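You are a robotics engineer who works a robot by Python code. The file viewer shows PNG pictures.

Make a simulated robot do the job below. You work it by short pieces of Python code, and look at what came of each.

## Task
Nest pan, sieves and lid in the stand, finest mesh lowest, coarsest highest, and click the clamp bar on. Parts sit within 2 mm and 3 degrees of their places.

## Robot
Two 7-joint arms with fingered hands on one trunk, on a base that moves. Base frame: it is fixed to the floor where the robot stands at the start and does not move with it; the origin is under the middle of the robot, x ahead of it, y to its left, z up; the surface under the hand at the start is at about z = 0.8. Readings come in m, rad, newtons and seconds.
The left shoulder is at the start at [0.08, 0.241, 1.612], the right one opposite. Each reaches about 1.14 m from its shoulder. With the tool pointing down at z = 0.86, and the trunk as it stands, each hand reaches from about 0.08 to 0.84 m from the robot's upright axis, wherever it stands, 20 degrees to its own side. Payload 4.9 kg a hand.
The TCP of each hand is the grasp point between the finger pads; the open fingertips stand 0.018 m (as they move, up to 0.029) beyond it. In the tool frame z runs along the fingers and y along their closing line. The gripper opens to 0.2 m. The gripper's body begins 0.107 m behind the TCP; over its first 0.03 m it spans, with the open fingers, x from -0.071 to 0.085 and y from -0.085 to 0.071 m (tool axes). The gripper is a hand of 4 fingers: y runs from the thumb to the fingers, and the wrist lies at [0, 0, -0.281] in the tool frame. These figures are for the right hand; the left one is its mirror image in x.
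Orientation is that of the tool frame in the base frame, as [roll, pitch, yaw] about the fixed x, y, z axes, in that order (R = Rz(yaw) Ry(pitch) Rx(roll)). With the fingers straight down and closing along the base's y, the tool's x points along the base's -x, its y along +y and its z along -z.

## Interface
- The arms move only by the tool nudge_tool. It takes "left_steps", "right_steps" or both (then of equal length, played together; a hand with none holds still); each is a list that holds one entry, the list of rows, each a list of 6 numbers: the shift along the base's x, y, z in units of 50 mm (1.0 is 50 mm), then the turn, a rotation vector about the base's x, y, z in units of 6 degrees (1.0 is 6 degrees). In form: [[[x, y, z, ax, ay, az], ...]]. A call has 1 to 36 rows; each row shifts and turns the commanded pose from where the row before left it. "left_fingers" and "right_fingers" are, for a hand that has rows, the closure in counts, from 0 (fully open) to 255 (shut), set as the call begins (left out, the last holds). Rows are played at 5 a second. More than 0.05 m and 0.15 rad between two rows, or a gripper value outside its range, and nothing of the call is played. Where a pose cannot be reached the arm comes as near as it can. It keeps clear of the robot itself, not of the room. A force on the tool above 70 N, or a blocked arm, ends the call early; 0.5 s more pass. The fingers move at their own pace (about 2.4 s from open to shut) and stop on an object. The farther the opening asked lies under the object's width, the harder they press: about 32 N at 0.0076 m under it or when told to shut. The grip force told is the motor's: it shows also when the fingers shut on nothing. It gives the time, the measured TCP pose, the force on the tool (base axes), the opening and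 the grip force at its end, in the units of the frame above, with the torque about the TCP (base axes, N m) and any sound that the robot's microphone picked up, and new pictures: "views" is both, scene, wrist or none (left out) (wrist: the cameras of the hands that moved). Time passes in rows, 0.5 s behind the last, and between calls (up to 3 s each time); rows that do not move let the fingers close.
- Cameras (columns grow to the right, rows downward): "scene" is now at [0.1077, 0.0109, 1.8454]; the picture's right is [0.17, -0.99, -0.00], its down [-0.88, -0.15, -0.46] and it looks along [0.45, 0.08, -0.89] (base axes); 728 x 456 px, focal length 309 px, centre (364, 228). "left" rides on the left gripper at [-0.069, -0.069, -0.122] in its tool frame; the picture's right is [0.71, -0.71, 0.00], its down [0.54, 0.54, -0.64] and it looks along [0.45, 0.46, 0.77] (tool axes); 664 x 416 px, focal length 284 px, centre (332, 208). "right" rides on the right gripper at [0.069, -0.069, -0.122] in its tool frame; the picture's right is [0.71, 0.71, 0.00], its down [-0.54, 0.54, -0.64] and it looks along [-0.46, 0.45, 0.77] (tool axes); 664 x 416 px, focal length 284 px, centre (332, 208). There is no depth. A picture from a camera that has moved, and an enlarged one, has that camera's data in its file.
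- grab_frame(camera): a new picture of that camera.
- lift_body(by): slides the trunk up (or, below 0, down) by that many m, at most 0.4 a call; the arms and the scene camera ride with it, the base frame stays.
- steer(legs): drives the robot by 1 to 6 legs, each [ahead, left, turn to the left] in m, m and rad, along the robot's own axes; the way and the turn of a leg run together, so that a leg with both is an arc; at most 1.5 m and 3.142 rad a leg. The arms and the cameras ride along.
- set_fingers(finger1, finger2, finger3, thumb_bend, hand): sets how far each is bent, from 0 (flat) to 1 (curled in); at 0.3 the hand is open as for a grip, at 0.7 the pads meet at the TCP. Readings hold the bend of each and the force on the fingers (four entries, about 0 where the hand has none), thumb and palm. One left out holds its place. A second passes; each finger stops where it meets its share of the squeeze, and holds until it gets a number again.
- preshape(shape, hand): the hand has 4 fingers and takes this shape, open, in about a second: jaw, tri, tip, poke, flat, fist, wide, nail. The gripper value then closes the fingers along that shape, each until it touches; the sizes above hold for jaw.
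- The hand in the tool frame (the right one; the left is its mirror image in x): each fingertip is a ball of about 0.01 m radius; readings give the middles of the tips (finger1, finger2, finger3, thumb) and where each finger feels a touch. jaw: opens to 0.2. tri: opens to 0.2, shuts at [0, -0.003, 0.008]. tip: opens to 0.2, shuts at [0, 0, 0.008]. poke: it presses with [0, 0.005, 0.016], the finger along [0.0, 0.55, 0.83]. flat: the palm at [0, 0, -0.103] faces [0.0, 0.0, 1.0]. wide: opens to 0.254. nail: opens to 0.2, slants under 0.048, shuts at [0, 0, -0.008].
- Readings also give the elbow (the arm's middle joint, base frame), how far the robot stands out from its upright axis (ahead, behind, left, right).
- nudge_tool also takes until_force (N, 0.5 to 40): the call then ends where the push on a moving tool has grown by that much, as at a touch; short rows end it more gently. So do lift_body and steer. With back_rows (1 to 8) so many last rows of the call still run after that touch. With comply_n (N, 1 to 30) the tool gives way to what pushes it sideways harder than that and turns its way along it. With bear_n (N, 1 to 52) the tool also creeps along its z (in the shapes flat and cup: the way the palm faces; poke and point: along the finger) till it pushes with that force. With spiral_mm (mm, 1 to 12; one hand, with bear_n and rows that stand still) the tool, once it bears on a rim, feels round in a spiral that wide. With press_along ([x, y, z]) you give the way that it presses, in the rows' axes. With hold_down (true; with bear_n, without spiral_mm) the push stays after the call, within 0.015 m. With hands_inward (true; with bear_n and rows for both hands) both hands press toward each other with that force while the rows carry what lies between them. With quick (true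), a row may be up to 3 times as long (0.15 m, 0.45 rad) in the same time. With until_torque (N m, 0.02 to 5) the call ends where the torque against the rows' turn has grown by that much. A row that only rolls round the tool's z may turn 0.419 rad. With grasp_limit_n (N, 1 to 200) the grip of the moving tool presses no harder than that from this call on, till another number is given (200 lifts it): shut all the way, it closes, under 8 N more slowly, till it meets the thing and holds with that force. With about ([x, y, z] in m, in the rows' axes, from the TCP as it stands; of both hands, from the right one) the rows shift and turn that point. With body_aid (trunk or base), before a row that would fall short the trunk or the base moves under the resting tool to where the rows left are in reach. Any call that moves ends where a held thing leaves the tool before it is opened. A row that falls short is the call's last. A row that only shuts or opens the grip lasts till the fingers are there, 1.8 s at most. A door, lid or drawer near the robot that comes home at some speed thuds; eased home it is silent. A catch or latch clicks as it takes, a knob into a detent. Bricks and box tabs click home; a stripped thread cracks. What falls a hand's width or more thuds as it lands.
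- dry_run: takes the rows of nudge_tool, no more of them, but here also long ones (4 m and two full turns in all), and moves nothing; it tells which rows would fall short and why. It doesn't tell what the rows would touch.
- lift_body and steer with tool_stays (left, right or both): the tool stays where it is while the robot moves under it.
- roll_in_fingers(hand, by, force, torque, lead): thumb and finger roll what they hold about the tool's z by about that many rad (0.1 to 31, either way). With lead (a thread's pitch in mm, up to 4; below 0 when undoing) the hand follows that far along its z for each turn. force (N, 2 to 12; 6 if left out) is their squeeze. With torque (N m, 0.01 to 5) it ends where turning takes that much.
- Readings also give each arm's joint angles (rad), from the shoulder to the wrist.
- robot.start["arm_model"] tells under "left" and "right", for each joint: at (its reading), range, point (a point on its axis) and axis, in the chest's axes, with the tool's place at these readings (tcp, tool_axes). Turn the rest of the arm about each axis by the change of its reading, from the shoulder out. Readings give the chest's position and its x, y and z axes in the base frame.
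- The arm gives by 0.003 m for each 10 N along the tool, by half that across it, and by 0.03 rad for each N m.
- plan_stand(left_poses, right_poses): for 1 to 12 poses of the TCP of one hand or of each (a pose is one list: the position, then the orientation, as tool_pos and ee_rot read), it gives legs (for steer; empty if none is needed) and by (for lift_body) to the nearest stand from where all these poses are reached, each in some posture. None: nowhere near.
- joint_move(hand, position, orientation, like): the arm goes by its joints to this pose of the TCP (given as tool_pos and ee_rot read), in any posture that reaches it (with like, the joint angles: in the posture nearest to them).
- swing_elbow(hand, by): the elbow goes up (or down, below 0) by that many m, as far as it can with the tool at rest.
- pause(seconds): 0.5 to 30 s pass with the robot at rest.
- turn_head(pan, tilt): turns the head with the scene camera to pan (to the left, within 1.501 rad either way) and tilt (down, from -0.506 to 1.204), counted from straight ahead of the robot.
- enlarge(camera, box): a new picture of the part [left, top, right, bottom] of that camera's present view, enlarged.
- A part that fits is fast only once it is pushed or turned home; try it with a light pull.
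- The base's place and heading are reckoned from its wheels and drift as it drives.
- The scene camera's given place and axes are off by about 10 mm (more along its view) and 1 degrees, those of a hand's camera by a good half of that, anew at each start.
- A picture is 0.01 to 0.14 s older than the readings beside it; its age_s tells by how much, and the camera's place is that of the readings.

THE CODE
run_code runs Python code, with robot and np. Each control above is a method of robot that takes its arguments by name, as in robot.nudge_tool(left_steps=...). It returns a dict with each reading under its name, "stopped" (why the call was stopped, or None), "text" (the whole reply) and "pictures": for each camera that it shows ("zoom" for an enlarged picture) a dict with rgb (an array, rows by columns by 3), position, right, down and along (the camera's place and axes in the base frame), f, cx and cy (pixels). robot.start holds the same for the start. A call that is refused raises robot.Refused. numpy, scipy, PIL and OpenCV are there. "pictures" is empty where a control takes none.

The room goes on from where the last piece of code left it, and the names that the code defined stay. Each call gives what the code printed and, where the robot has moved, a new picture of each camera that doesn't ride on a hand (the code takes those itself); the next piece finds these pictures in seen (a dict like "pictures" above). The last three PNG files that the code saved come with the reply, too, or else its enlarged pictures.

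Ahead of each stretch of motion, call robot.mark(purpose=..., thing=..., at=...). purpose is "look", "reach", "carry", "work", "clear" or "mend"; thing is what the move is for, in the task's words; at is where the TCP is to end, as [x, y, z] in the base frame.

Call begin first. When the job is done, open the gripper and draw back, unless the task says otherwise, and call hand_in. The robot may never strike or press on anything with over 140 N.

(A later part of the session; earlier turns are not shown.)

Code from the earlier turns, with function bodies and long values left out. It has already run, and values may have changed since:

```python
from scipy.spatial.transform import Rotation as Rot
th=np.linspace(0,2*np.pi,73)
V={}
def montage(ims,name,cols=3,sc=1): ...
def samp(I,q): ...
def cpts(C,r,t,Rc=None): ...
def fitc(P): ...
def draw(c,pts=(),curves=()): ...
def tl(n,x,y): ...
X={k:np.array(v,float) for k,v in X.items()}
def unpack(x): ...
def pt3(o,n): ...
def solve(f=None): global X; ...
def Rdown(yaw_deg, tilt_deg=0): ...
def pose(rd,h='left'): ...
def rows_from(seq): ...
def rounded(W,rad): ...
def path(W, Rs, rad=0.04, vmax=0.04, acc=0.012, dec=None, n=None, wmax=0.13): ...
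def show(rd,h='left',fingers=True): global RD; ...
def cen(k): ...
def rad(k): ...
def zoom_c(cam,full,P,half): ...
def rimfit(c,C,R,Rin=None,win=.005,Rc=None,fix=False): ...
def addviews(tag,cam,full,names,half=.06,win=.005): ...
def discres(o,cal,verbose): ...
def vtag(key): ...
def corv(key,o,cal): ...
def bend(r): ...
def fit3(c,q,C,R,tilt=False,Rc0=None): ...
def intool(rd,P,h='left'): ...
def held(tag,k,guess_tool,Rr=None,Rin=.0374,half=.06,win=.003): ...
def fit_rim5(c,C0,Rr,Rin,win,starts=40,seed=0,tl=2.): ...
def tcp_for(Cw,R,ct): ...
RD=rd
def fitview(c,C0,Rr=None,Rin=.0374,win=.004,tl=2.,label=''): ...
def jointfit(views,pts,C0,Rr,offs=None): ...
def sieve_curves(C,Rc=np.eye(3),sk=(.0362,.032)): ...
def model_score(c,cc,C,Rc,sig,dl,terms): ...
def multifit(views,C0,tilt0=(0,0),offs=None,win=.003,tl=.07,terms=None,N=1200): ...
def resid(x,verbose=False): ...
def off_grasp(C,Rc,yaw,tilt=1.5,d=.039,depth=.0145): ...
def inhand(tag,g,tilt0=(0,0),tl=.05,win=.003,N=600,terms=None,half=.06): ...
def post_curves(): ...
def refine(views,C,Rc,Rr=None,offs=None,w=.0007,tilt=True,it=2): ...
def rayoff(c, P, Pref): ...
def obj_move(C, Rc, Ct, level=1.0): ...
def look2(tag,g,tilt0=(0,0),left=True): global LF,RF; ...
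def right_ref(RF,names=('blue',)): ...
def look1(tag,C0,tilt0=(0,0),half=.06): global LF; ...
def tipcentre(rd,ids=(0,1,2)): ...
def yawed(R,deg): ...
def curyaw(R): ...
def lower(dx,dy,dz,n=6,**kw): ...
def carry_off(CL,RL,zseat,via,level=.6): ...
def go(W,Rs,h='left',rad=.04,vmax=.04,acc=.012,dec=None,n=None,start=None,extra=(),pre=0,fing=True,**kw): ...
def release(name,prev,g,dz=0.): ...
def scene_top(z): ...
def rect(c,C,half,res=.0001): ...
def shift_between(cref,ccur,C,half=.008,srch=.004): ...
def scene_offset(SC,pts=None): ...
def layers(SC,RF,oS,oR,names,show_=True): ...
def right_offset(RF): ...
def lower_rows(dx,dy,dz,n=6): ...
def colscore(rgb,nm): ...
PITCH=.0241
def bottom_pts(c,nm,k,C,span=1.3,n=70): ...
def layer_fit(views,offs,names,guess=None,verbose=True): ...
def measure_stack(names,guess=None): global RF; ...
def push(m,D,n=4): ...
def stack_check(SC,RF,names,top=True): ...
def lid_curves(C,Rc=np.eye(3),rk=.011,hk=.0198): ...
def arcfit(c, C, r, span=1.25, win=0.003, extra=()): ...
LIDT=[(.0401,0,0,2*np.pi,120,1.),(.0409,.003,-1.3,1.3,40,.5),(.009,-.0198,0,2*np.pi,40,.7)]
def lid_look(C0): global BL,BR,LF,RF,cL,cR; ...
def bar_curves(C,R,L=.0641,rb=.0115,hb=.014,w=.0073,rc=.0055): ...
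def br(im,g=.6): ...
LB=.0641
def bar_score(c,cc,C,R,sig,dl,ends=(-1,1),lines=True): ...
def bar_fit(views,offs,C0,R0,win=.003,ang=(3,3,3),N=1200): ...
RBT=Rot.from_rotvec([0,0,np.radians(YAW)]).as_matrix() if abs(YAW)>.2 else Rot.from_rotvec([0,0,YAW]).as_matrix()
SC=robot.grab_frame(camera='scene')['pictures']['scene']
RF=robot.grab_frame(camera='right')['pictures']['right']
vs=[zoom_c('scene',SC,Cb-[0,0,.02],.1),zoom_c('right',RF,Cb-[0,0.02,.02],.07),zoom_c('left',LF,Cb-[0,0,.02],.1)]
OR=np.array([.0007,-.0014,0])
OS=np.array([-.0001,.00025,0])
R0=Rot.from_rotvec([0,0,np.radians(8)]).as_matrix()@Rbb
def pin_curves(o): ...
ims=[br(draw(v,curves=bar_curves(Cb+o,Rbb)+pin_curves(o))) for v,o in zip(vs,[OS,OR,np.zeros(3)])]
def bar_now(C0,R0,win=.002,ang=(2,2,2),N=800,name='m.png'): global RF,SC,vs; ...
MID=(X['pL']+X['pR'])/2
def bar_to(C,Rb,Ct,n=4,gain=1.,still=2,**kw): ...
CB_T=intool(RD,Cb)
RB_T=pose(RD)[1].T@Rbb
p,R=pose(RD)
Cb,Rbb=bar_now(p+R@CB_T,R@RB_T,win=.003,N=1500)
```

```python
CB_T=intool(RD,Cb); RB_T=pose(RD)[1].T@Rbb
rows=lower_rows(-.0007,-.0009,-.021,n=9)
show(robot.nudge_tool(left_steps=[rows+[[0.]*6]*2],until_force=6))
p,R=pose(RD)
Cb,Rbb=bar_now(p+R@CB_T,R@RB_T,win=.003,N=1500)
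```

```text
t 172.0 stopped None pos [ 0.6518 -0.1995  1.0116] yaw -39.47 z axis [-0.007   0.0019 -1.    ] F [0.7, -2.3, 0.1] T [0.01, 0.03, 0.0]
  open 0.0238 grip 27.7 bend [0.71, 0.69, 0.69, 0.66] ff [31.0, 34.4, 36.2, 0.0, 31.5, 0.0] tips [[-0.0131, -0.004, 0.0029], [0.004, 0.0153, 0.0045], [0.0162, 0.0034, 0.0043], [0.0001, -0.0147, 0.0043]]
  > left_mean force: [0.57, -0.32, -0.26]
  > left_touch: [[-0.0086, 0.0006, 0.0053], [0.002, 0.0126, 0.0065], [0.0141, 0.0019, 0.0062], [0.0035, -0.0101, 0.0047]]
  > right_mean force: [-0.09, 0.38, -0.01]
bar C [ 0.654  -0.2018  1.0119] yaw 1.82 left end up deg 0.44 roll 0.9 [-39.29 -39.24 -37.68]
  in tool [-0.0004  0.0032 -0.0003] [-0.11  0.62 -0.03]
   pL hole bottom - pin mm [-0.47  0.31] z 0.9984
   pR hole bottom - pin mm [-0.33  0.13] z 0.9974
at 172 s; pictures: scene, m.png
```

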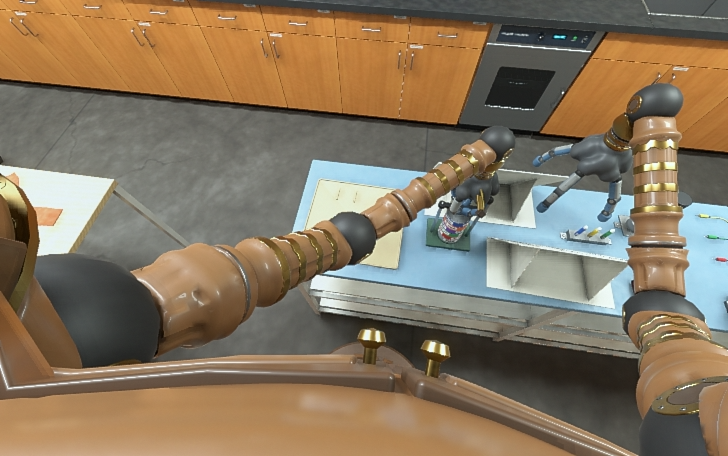

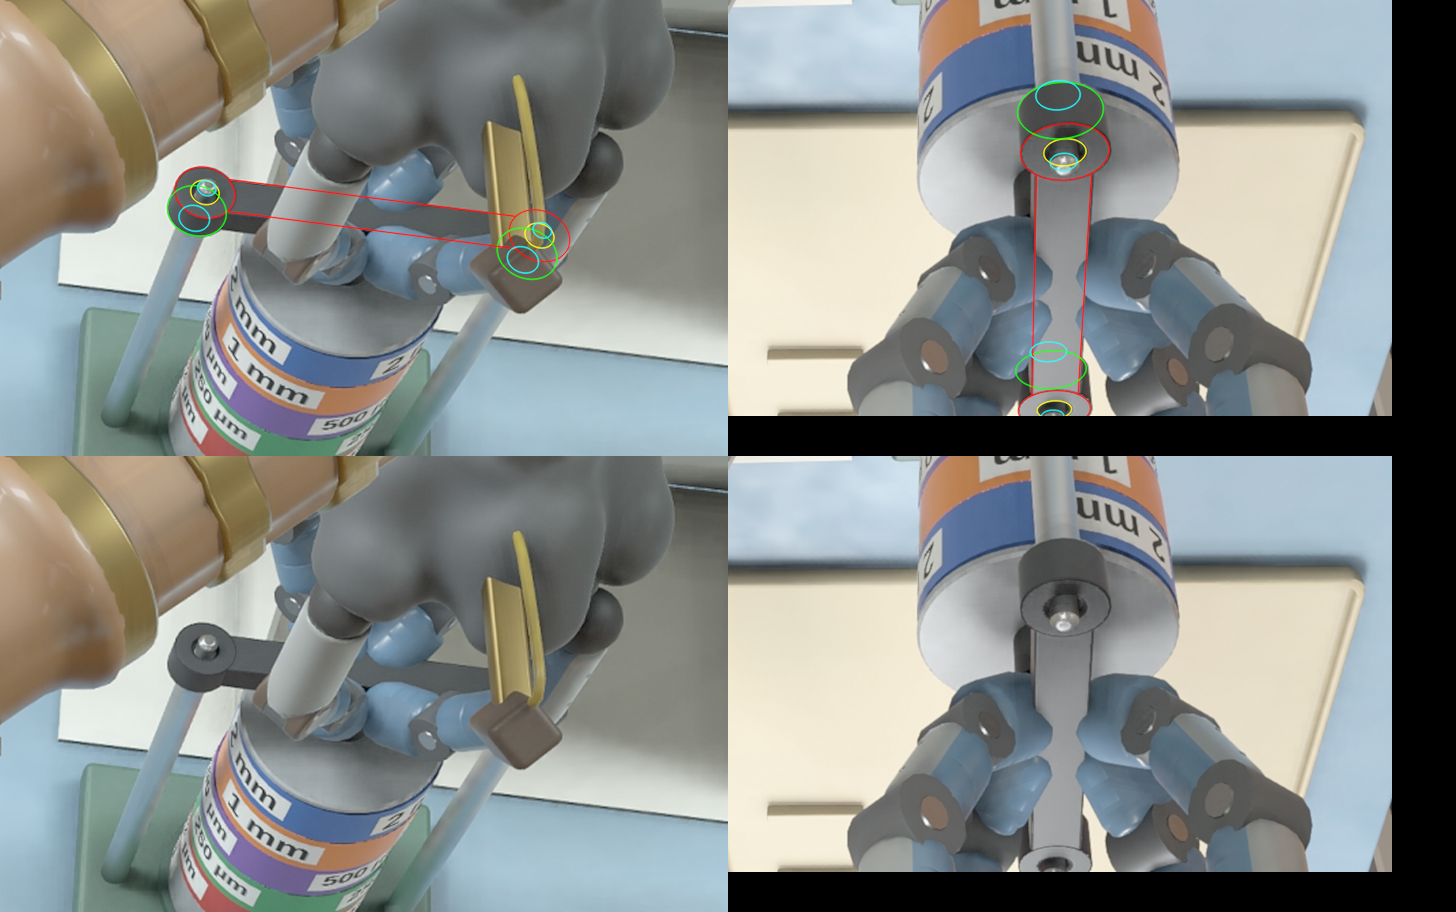

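```python
robot.mark(purpose='work',thing='clamp bar',at=[.6518,-.1995,1.005])
rows=[[0,0,-.001/.05,0,0,0]]*7
show(robot.nudge_tool(left_steps=[rows+[[0.]*6]*2],until_force=5))
p,R=pose(RD)
def bar_now(C0,R0,win=.002,ang=(2,2,2),N=800,name='m.png'):
    global SC,RF,vs
    SC=robot.grab_frame(camera='scene')['pictures']['scene']
    RF=robot.grab_frame(camera='right')['pictures']['right']
    vs=[zoom_c('scene',SC,C0-[0,0,.01],.09),zoom_c('right',RF,C0-[0,0.015,.008],.062)]
    C,R=bar_fit(vs,[OS,OR],C0,R0,win=win,ang=ang,N=N)
    print('  in tool',intool(RD,C))
    for s_,k in((1,'pL'),(-1,'pR')):
        h_=C+s_*LB*R[:,1]-.014*R[:,2]; print('  ',k,'hole bottom - pin mm',((h_[:2]-X[k])*1e3).round(2),'z',h_[2].round(4))
    montage([br(draw(v,curves=bar_curves(C+o,R)+pin_curves(o))) for v,o in zip(vs,[OS,OR])]+[br(v['rgb']) for v in vs],name,2)
    return C,R
Cb,Rbb=bar_now(p+R@CB_T,R@RB_T,win=.002,N=1000)
print(RD['text'][:600])
```

```text
t 174.3 stopped None pos [ 0.651  -0.2003  1.0075] yaw -39.52 z axis [-0.0066 -0.0023 -1.    ] F [0.7, -2.1, 1.9] T [-0.11, 0.01, -0.03]
  open 0.0243 grip 27.8 bend [0.71, 0.69, 0.69, 0.66] ff [31.5, 34.2, 37.1, 0.0, 31.3, 0.0] tips [[-0.0131, -0.004, 0.0029], [0.004, 0.0153, 0.0045], [0.0162, 0.0034, 0.0043], [0.0001, -0.0147, 0.0043]]
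  > left_mean force: [1.12, -1.41, 2.87]
  > left_touch: [[-0.01, 0.0013, 0.0052], [0.002, 0.0134, 0.0057], [0.0152, 0.0023, 0.0062], [0.0051, -0.0094, 0.0042]]
  > right_mean force: [-0.03, -0.02, -0.26]
  > heard: snap
bar C [ 0.6546 -0.2024  1.0078] yaw 1.94 left end up deg -0.08 roll -0.13 [-42.53 -42.52 -42.51]
  in tool [ 0.0006  0.0041 -0.0003]
   pL hole bottom - pin mm [-0.27 -0.44] z 0.9937
   pR hole bottom - pin mm [ 0.14 -0.61] z 0.9938
time_s: 174.3
left_tool_pos: [0.651, -0.2003, 1.0075]
left_ee_rot: [-3.138, 0.006, 0.881]
left_ft_force: [0.7, -2.1, 1.9]
left_mean force: [1.12, -1.41, 2.87]
left_ft_torque: [-0.11, 0.01, -0.03]
left_opening: 0.0243
left_grip_force: 27.8
left_shape: jaw
left_bend: [0.71, 0.69, 0.69, 0.66]
left_finger forces: [31.5, 34.2, 37.1, 0.0, 31.3, 0.0]
left_fingertips: [[-0.0131, -0.004, 0.0029], [0.004, 0.0153, 0.0045], [0.0162, 0.0034, 0.0043], [0.0001, -0.0147, 0.0043]]
left_touch: [[-0.01, 0.0013, 0.0052], [0.002, 0.0134, 0.0057], [0.0152, 0.0023, 0.0062], [0.0051, -0.0094, 0.0042]]
left_joint angl
at 174 s; pictures: scene, m.png
```

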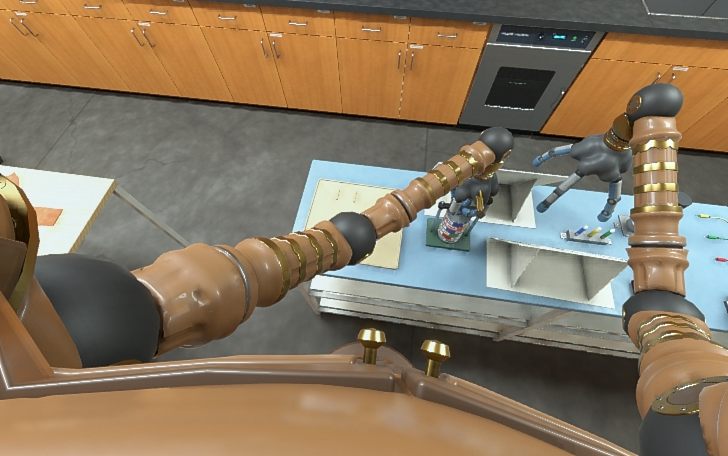

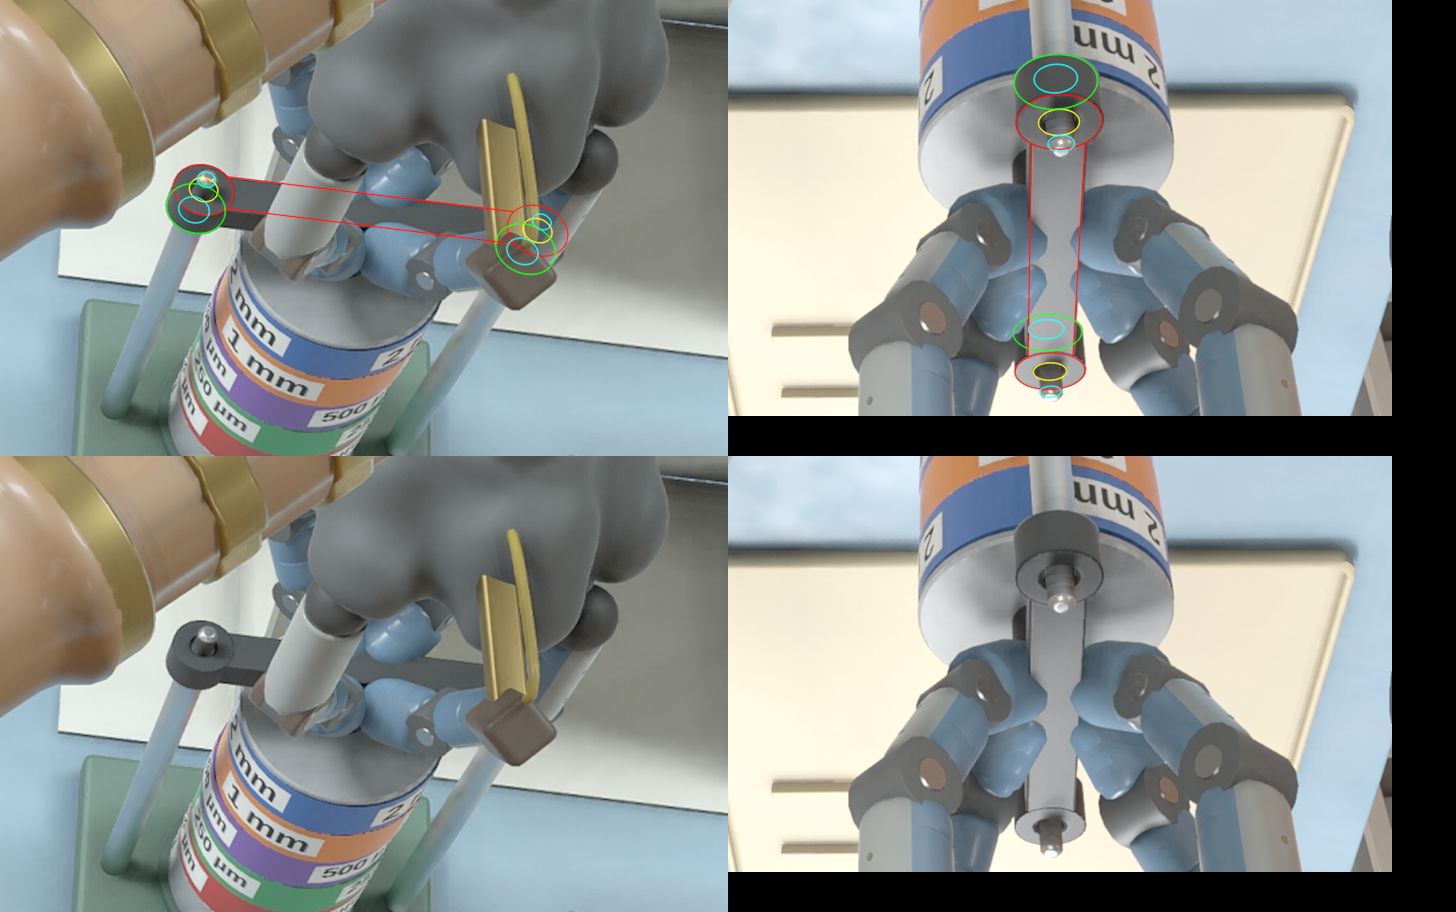

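```python
print([l for l in RD['text'].split('\n') if 'heard' in l or 'stop' in l])
show(robot.nudge_tool(left_steps=[[[0,0,-.001/.05,0,0,0]]*3+[[0.]*6]*3],until_force=9))
p,R=pose(RD)
Cb,Rbb=bar_now(Cb,Rbb,win=.002,N=800)
```

```text
['heard: snap']
t 175.8 stopped stopped in row 5 (left hand): the force on the tool changed by as much as was asked; the commanded pose now lies on the row's line, as far along as the tool got pos [ 0.6511 -0.2003  1.0075] yaw -39.52 z axis [-0.0079 -0.0039 -1.    ] F [0.1, 1.6, 1.0] T [-0.06, 0.02, -0.06]
  open 0.0239 grip 28.1 bend [0.71, 0.69, 0.69, 0.66] ff [31.3, 34.3, 36.7, 0.1, 31.4, 0.1] tips [[-0.0131, -0.004, 0.0029], [0.004, 0.0153, 0.0045], [0.0162, 0.0034, 0.0043], [0.0001, -0.0147, 0.0043]]
  > left_mean force: [1.2, -0.18, 11.28]
  > left_touch: [[-0.0092, 0.0009, 0.0046], [0.002, 0.0127, 0.0062], [0.0148, 0.0018, 0.0069], [0.0036, -0.0096, 0.0054]]
  > right_mean force: [0.21, 0.18, -0.06]
bar C [ 0.6545 -0.202   1.0075] yaw 1.86 left end up deg 0.07 roll 0.49 [-41.42 -41.34 -41.34]
  in tool [ 0.0008  0.0037 -0.    ]
   pL hole bottom - pin mm [-0.17  0.05] z 0.9936
   pR hole bottom - pin mm [ 0.07 -0.12] z 0.9935
at 176 s; pictures: scene, m.png
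```

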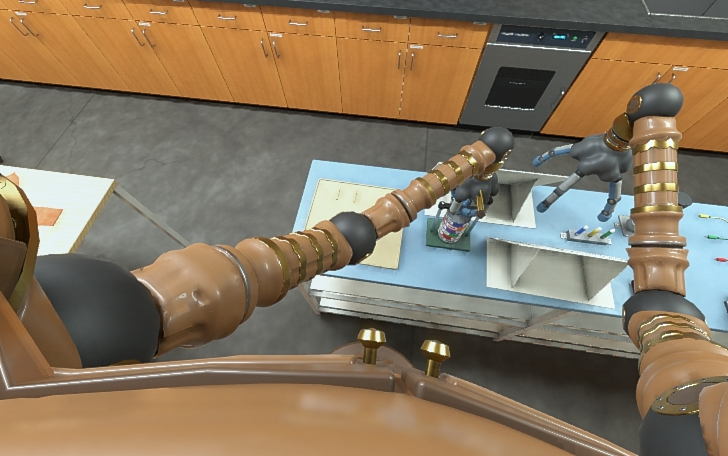

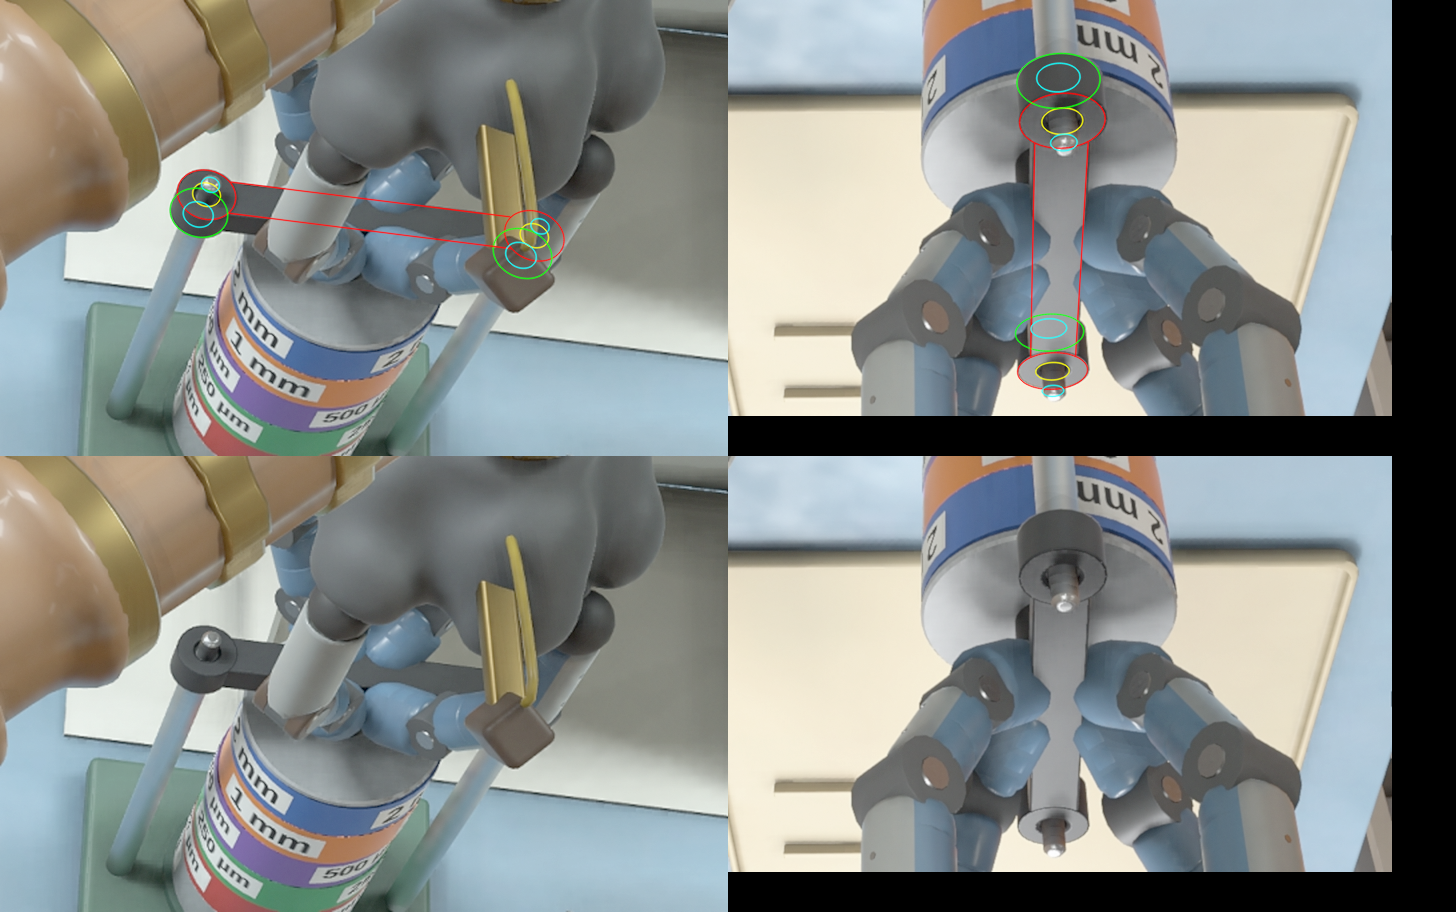

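```python
show(robot.nudge_tool(left_steps=[[[0,0,.0007/.05,0,0,0]]*3+[[0.]*6]*4]))
Cb2,Rbb2=bar_now(Cb,Rbb,win=.002,N=800)
```

```text
t 177.7 stopped None pos [ 0.6511 -0.2003  1.0075] yaw -39.52 z axis [-0.0079 -0.0039 -1.    ] F [0.0, -1.6, -2.7] T [-0.07, 0.05, 0.02]
  open 0.0238 grip 28.1 bend [0.71, 0.69, 0.69, 0.66] ff [30.9, 35.0, 37.6, 0.0, 31.7, 0.0] tips [[-0.0131, -0.004, 0.0029], [0.004, 0.0153, 0.0045], [0.0162, 0.0034, 0.0043], [0.0001, -0.0147, 0.0043]]
  > left_mean force: [-0.07, -0.83, -2.96]
  > left_touch: [[-0.0094, 0.0013, 0.0046], [0.0024, 0.0117, 0.0055], [0.0145, 0.0021, 0.0071], [0.0042, -0.0106, 0.0047]]
  > right_mean force: [0.07, -0.13, 0.03]
bar C [ 0.6546 -0.2023  1.0076] yaw 1.93 left end up deg -0.03 roll -0.23 [-41.92 -41.91 -41.91]
  in tool [ 0.0007  0.004  -0.0001]
   pL hole bottom - pin mm [-0.27 -0.25] z 0.9936
   pR hole bottom - pin mm [ 0.12 -0.41] z 0.9937
at 178 s; pictures: scene, m.png
```

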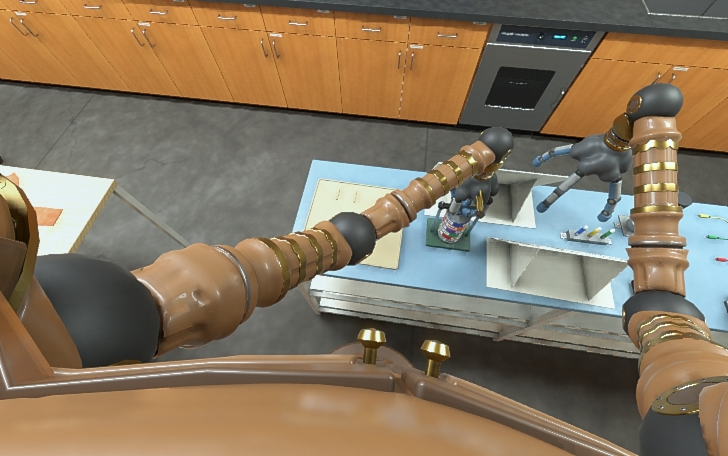

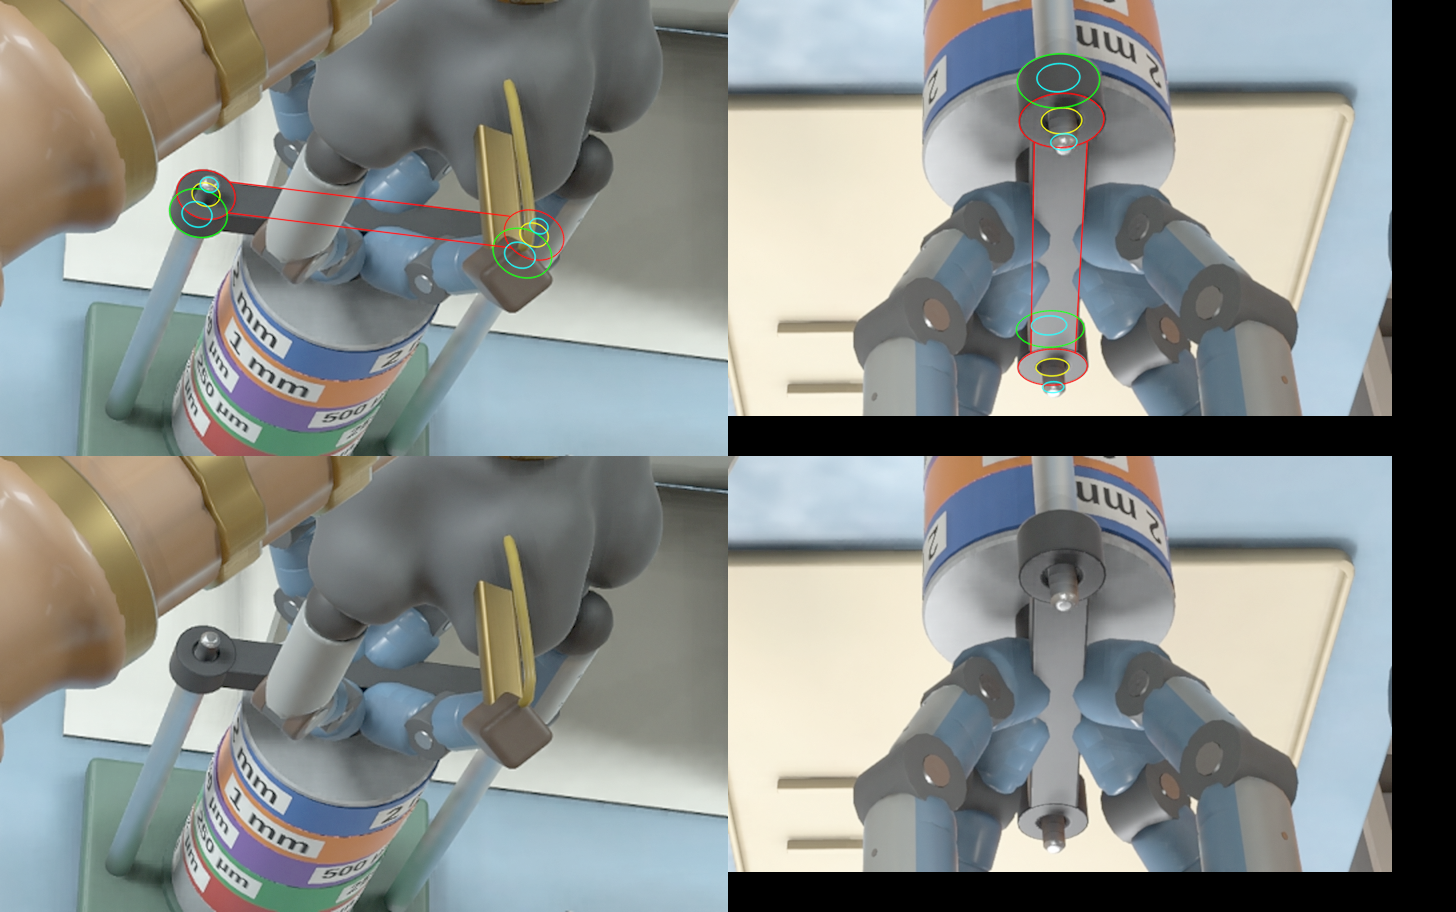

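```python
p,R=pose(RD)
end=np.array([.60,.10,1.11])
robot.mark(purpose='clear',thing='clamp bar',at=[float(x) for x in end])
show(robot.nudge_tool(left_steps=[[[0.]*6]*2],left_fingers=255,grasp_limit_n=4))
p,R=pose(RD)
rd=go([p+[0,0,.095],end],[R,R],rad=.04,vmax=.036,acc=.007,dec=.009,pre=2,left_fingers=0,grasp_limit_n=28)
SC=robot.grab_frame(camera='scene')['pictures']['scene']
RF=robot.grab_frame(camera='right')['pictures']['right']
LF=robot.grab_frame(camera='left')['pictures']['left']
P=np.r_[X['ring'],.92]
vv=[zoom_c('scene',SC,P,.11),zoom_c('right',RF,P+[0,0,.03],.11),zoom_c('left',LF,P,.13)]
montage([br(v['rgb']) for v in vv],'m.png',3)
```

```text
t 178.6 stopped None pos [ 0.6522 -0.1998  1.0098] yaw -39.52 z axis [-0.0079 -0.0039 -1.    ] F [1.3, -0.6, 0.9] T [-0.05, 0.03, 0.01]
  open 0.0229 grip 5.6 bend [0.7, 0.68, 0.68, 0.66] ff [6.0, 7.4, 7.9, 0.0, 7.5, 0.0] tips [[-0.0154, -0.0021, 0.0041], [0.0047, 0.0155, 0.0063], [0.0171, 0.0044, 0.0059], [0.0001, -0.0166, 0.0058]]
  > left_mean force: [0.19, -1.38, -1.75]
  > left_touch: [[-0.0099, 0.0022, 0.0041], [0.0014, 0.013, 0.0062], [0.0139, 0.002, 0.006], [0.005, -0.0105, 0.0065]]
  > right_mean force: [0.22, 0.15, 0.06]
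t 185.2 stopped None pos [0.5972 0.1005 1.1084] yaw -39.52 z axis [-0.0052 -0.0022 -1.    ] F [-0.3, -0.4, 1.3] T [0.0, -0.01, 0.01]
  open 0.1998 grip 0.1 bend [0.3, 0.3, 0.3, 0.3] ff [0.1, 0.0, 0.0, 0.1, 0.0, 0.1] tips [[-0.1102, -0.0002, 0.008], [0.0, 0.1092, 0.0094], [0.1093, 0.0002, 0.0089], [0.0005, -0.1103, 0.0085]]
  rows 18 err mm [-2.8  0.5 -1.6]
at 185 s; pictures: scene
```

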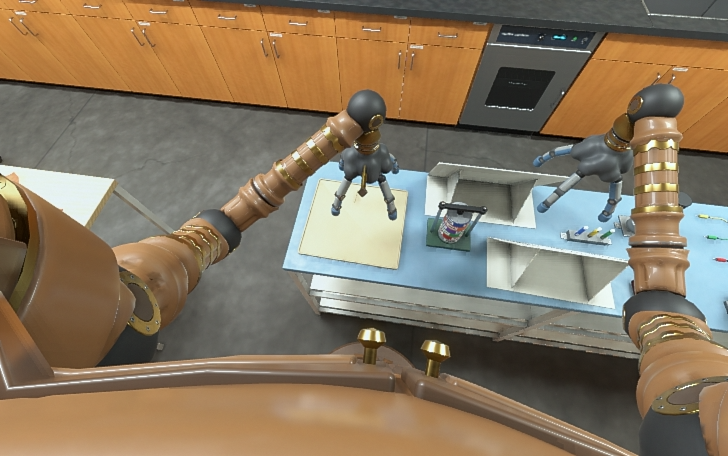

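View /workdir/runs/start0/m.png

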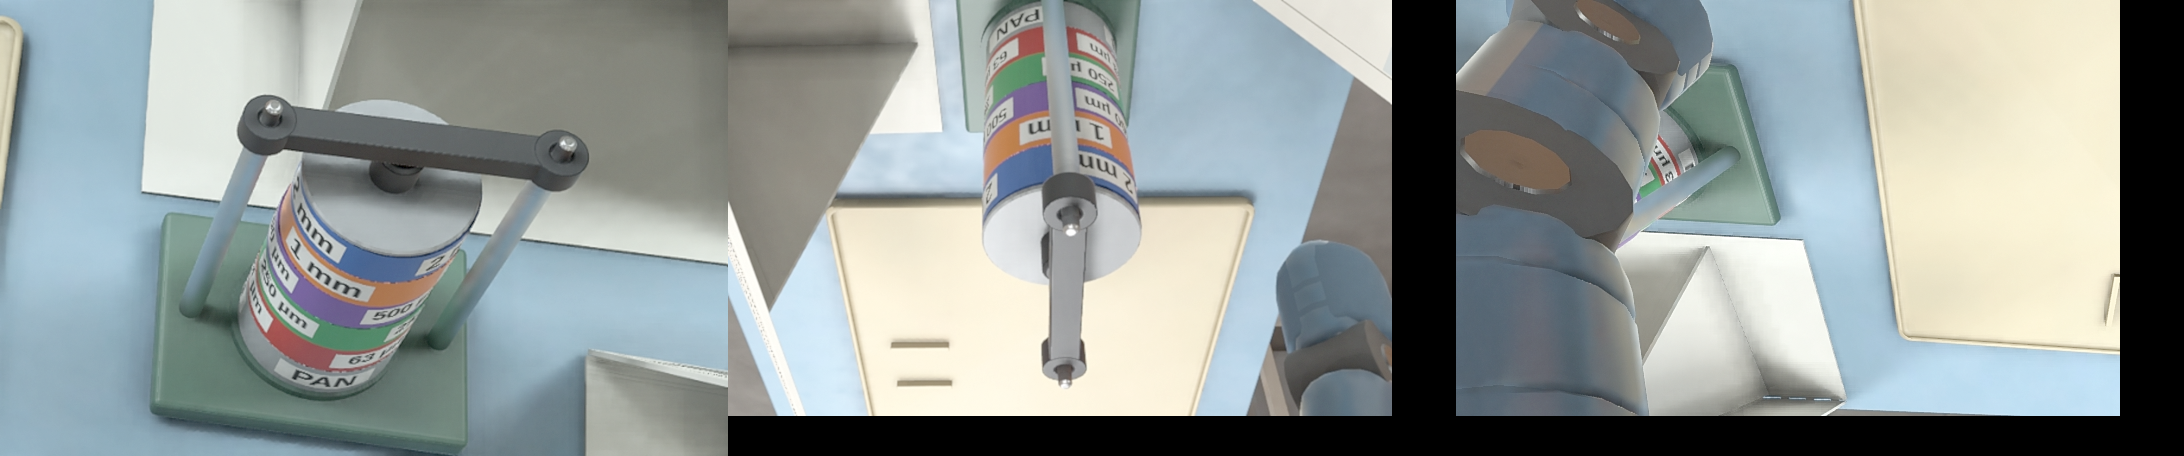

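```python
print(LIDT)
names=['pan','red','green','purple','orange','blue']
res,ims=stack_check(SC,RF,names,top=False)
print(res)
montage([br(i) for i in ims],'m.png',2)
```

```text
[(0.0401, 0, 0, 6.283185307179586, 120, 1.0), (0.0409, 0.003, -1.3, 1.3, 40, 0.5), (0.009, -0.0198, 0, 6.283185307179586, 40, 0.7)]
    [ 0.6527 -0.138   1.0161] [2.8 2.5] 0.25
    [ 0.6566 -0.2659  1.0161] [-0.2  0.3] 0.77
    [ 0.5926 -0.1266  0.817 ] [-0.3  0.1] 0.85
    [ 0.6035 -0.2797  0.817 ] [-0.2  0.2] 0.92
right ring arc [ 0.5738 -1.4946] 77 0.06165852685866696
pan     off [-0.57 -0.55] radial 0.79 res 0.38 single [[-0.8, -1.8], [-0.64, -0.46]]
red     off [-0.42 -0.1 ] radial 0.43 res 0.31 single [[-0.58, -1.57], [-0.39, -0.02]]
green   off [-0.36  0.33] radial 0.49 res 0.23 single [[-0.5, -1.6], [-0.37, 0.36]]
purple  off [-0.09  0.68] radial 0.68 res 0.27 single [[0.05, -1.11], [-0.01, 0.79]]
orange  off [-0.16 -0.16] radial 0.23 res 0.34 single [[-0.15, -1.67], [-0.16, -0.11]]
blue    off [-0.1   0.09] radial 0.14 res 0.2 single [[0.02, -1.47], [-0.09, 0.14]]
{'pan': array([-0.5736, -0.5493]), 'red': array([-0.4171, -0.0999]), 'green': array([-0.3608,  0.3295]), 'purple': array([-0.0919,  0.6781]), 'orange': array([-0.1603, -0.1586]), 'blue': array([-0.1006,  0.0916])}
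at 185 s; pictures: m.png
```

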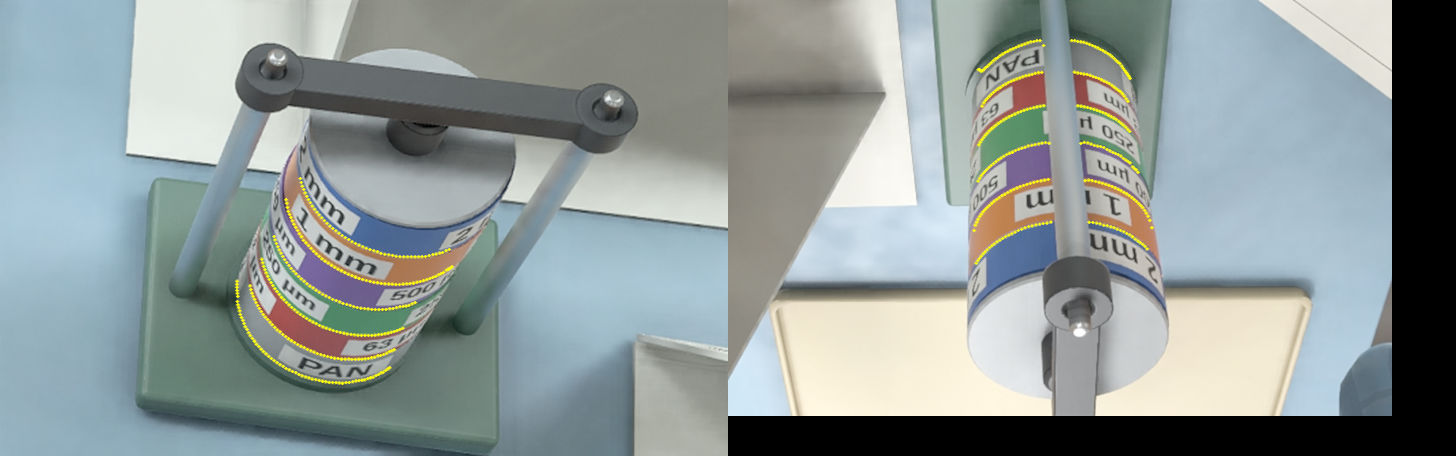

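View /workdir/runs/start0/m.png

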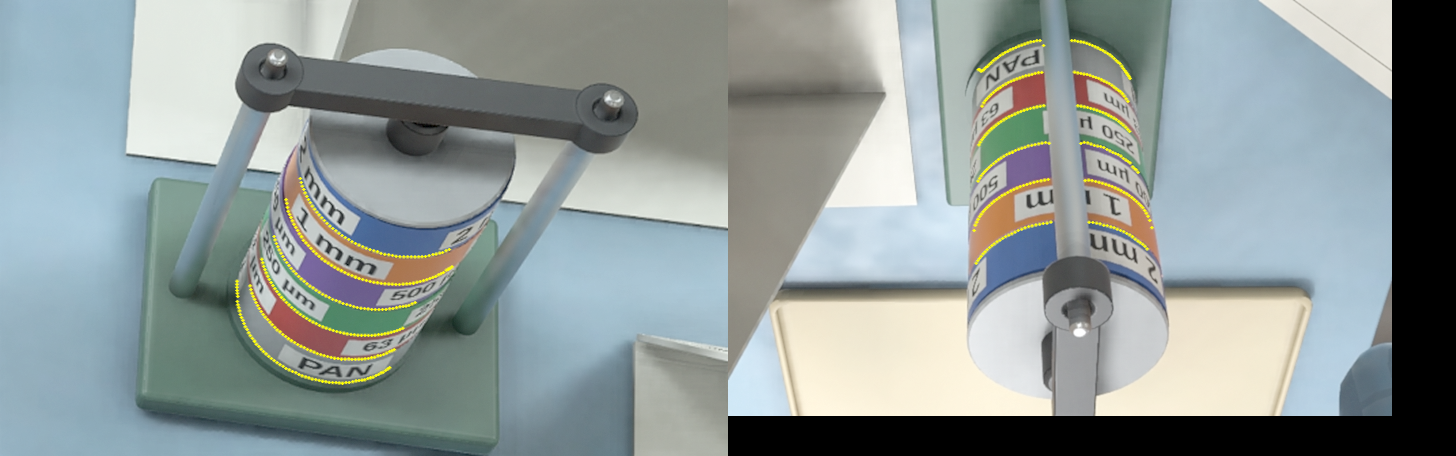

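```python
oS_=np.array([-.00023,.0002]); oR_=np.array([.00057,-.00149])
zt=.8232+PITCH*6
cS=zoom_c('scene',SC,np.r_[X['ring'],(zt+.823)/2],.098); cR=zoom_c('right',RF,np.r_[X['ring'],(zt+.823)/2],.096)
res,ims=layer_fit([cS,cR],[oS_,oR_],names)
C0=np.r_[X['ring'],.9719]
a=zoom_c('scene',SC,C0,.055); b=zoom_c('right',RF,C0,.055)
offs=[np.r_[oS_,0],np.r_[oR_,0]]
Cl,Rl=multifit([a,b],C0,offs=offs,tl=.02,N=500,win=.0025,terms=LIDT[:2])
print('lid off',((Cl-C0)*1e3).round(2))
i1=[br(draw(v,curves=lid_curves(Cl+o,Rl))) for v,o in zip([a,b],offs)]
Cb,Rbb=bar_now(Cb,Rbb,name='b.png')
s0=robot.start['pictures']['scene']['rgb'] if 'scene' in robot.start.get('pictures',{}) else None
print([k for k in V.keys()], V['s']['rgb'].shape)
montage(i1+[V['s']['rgb'],SC['rgb']],'m.png',2)
```

```text
pan     off [-0.04 -1.16] radial 1.16 res 0.15 single [[-0.05, -1.24], [-0.67, -0.48]]
red     off [-0.29 -0.07] radial 0.29 res 0.25 single [[0.17, -1.02], [-0.4, -0.01]]
green   off [-0.24  0.33] radial 0.4 res 0.21 single [[0.25, -1.03], [-0.35, 0.35]]
purple  off [0.25 0.82] radial 0.86 res 0.26 single [[0.81, -0.54], [-0.01, 0.79]]
orange  off [ 0.65 -0.82] radial 1.05 res 0.18 single [[0.61, -1.08], [-0.15, -0.11]]
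blue    off [0.37 0.12] radial 0.39 res 0.31 single [[0.78, -0.89], [-0.08, 0.13]]
fit C [ 0.6553 -0.2018  0.9717] tilt deg [-0.03 -0.37] score [-15.05 -15.05 -15.04 -15.04]
lid off [ 0.76  0.5  -0.21]
bar C [ 0.6547 -0.2025  1.0076] yaw 2.0 left end up deg -0.08 roll 0.95 [-54.3 -54.3 -54.3]
  in tool [-0.1967  0.2374  0.1012]
   pL hole bottom - pin mm [-0.01 -0.5 ] z 0.9935
   pR hole bottom - pin mm [ 0.54 -0.66] z 0.9937
['s0_pan', 's0_red', 's0_orange', 's0_green', 's0_purple', 's0_blue', 's0_lid', 's0_bar', 's0_ring', 'l0_red', 'l0_orange', 'l0_green', 'r0_blue', 'r0_purple', 'r0_lid', 'r0_ring', 'r0_green', 'r0_bar', 's', 'c', 'r1', 'r2', 'r3', 'l1_pan', 'l1_orange', 'l1_red', 'l1_lid', 'l1_purple', 'r1_ring', 'r1_blue', 'r1_purple', 'r1_pan', 'l2_pan', 'l2_orange', 'l2_red', 'l2_corner', 'l3_pan', 'l4_pan', 'l5_pan', 'l6_pan', 'l7_pan', 'l8_pan', 'r8_pan', 'l8_orange', 'l8_red', 'l8_green', 'r8_blue', 'r8_purple', 'r8_ring', 'l9_pan', 'l10_pan', 'l11_pan', 'l12_pan', 'l13_pan', 'p14L', 'p14R', 'p15L', 'p15R', 'p16L', 'p16R', 'r17L', 'r18L', 'r19L', 'r20L', 'r21L', 'r22L', 'r22R', 'r23L', 'r23R', 'r24L', 'r24R', 'g25L', 'g26L', 'g27L', 'g27R', 'g28L', 'g28R', 'g29L', 'g29R', 'p30L', 'p30_lid', 'p31L', 'p32L', 'p32R', 'p33L', 'p33R', 'relL', 'relR', 'o34L', 'r8_full', 'o35L', 'o36L', 'o36R', 'o37L', 'o37R', 'o38L', 'o38R', 'b39L', 'b40L', 'b41L', 'b42L', 'b42R', 'b43L', 'b43R', 'b44L', 'b44R', 'b45L', 'b45R', 's1_bar'] (456, 728, 3)
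at 185 s; pictures: b.png, m.png
```

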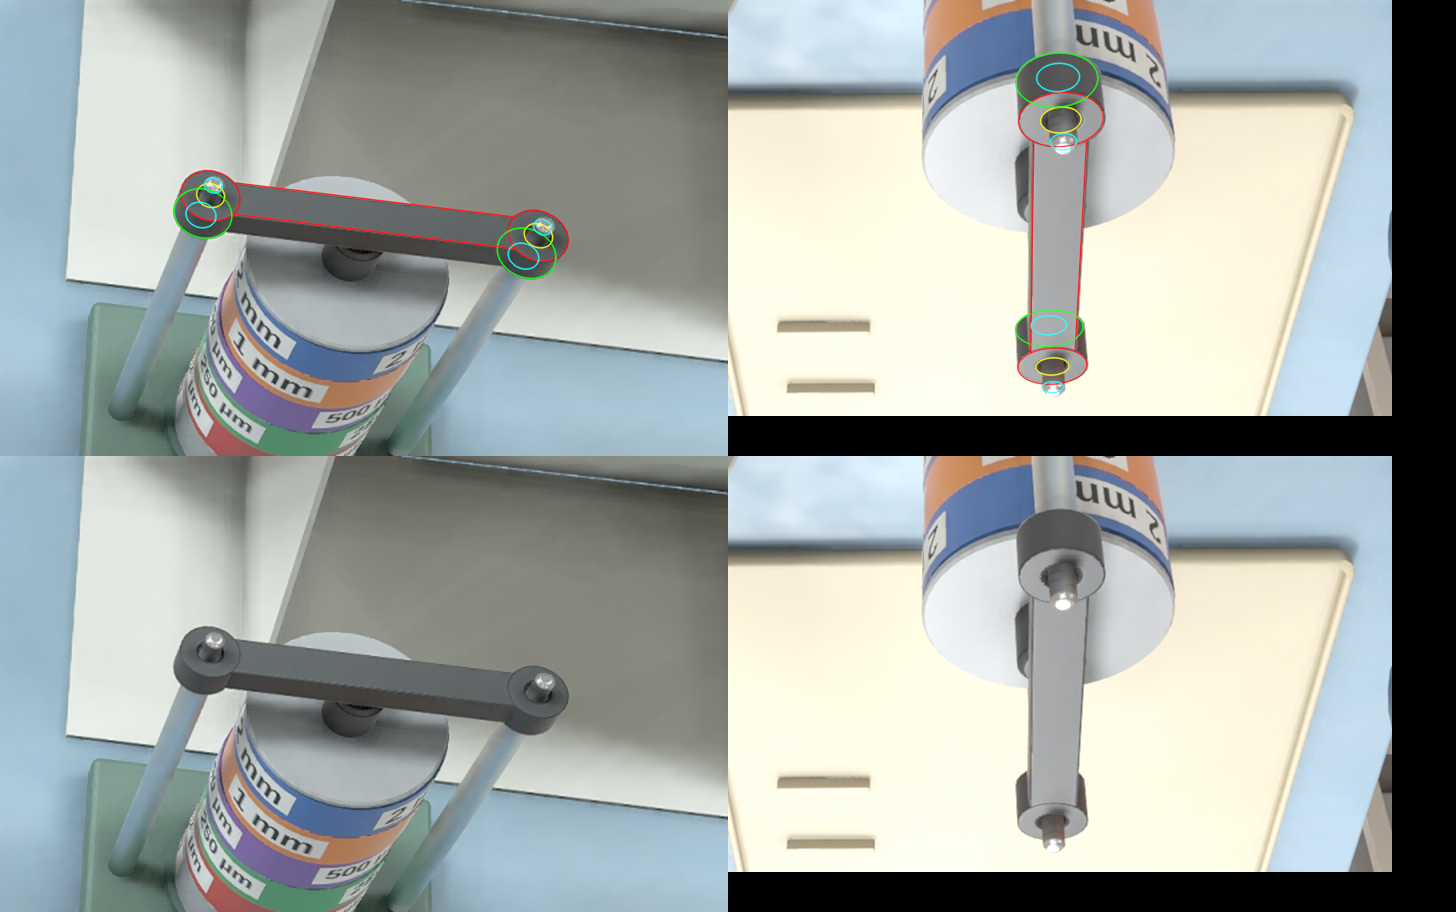

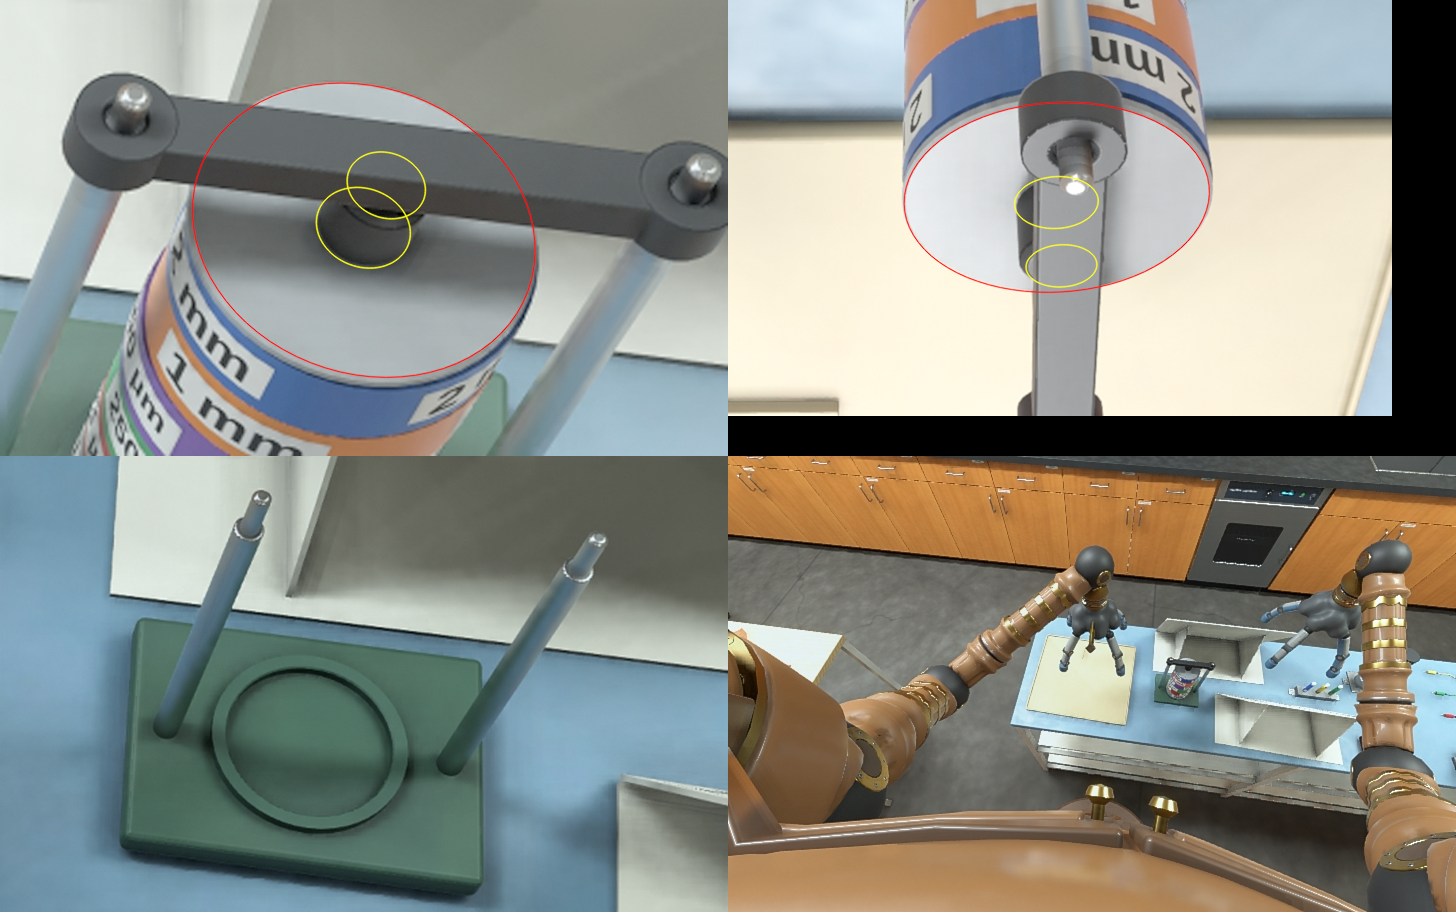

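Request:
hand_in()

```text
Handed in.
```

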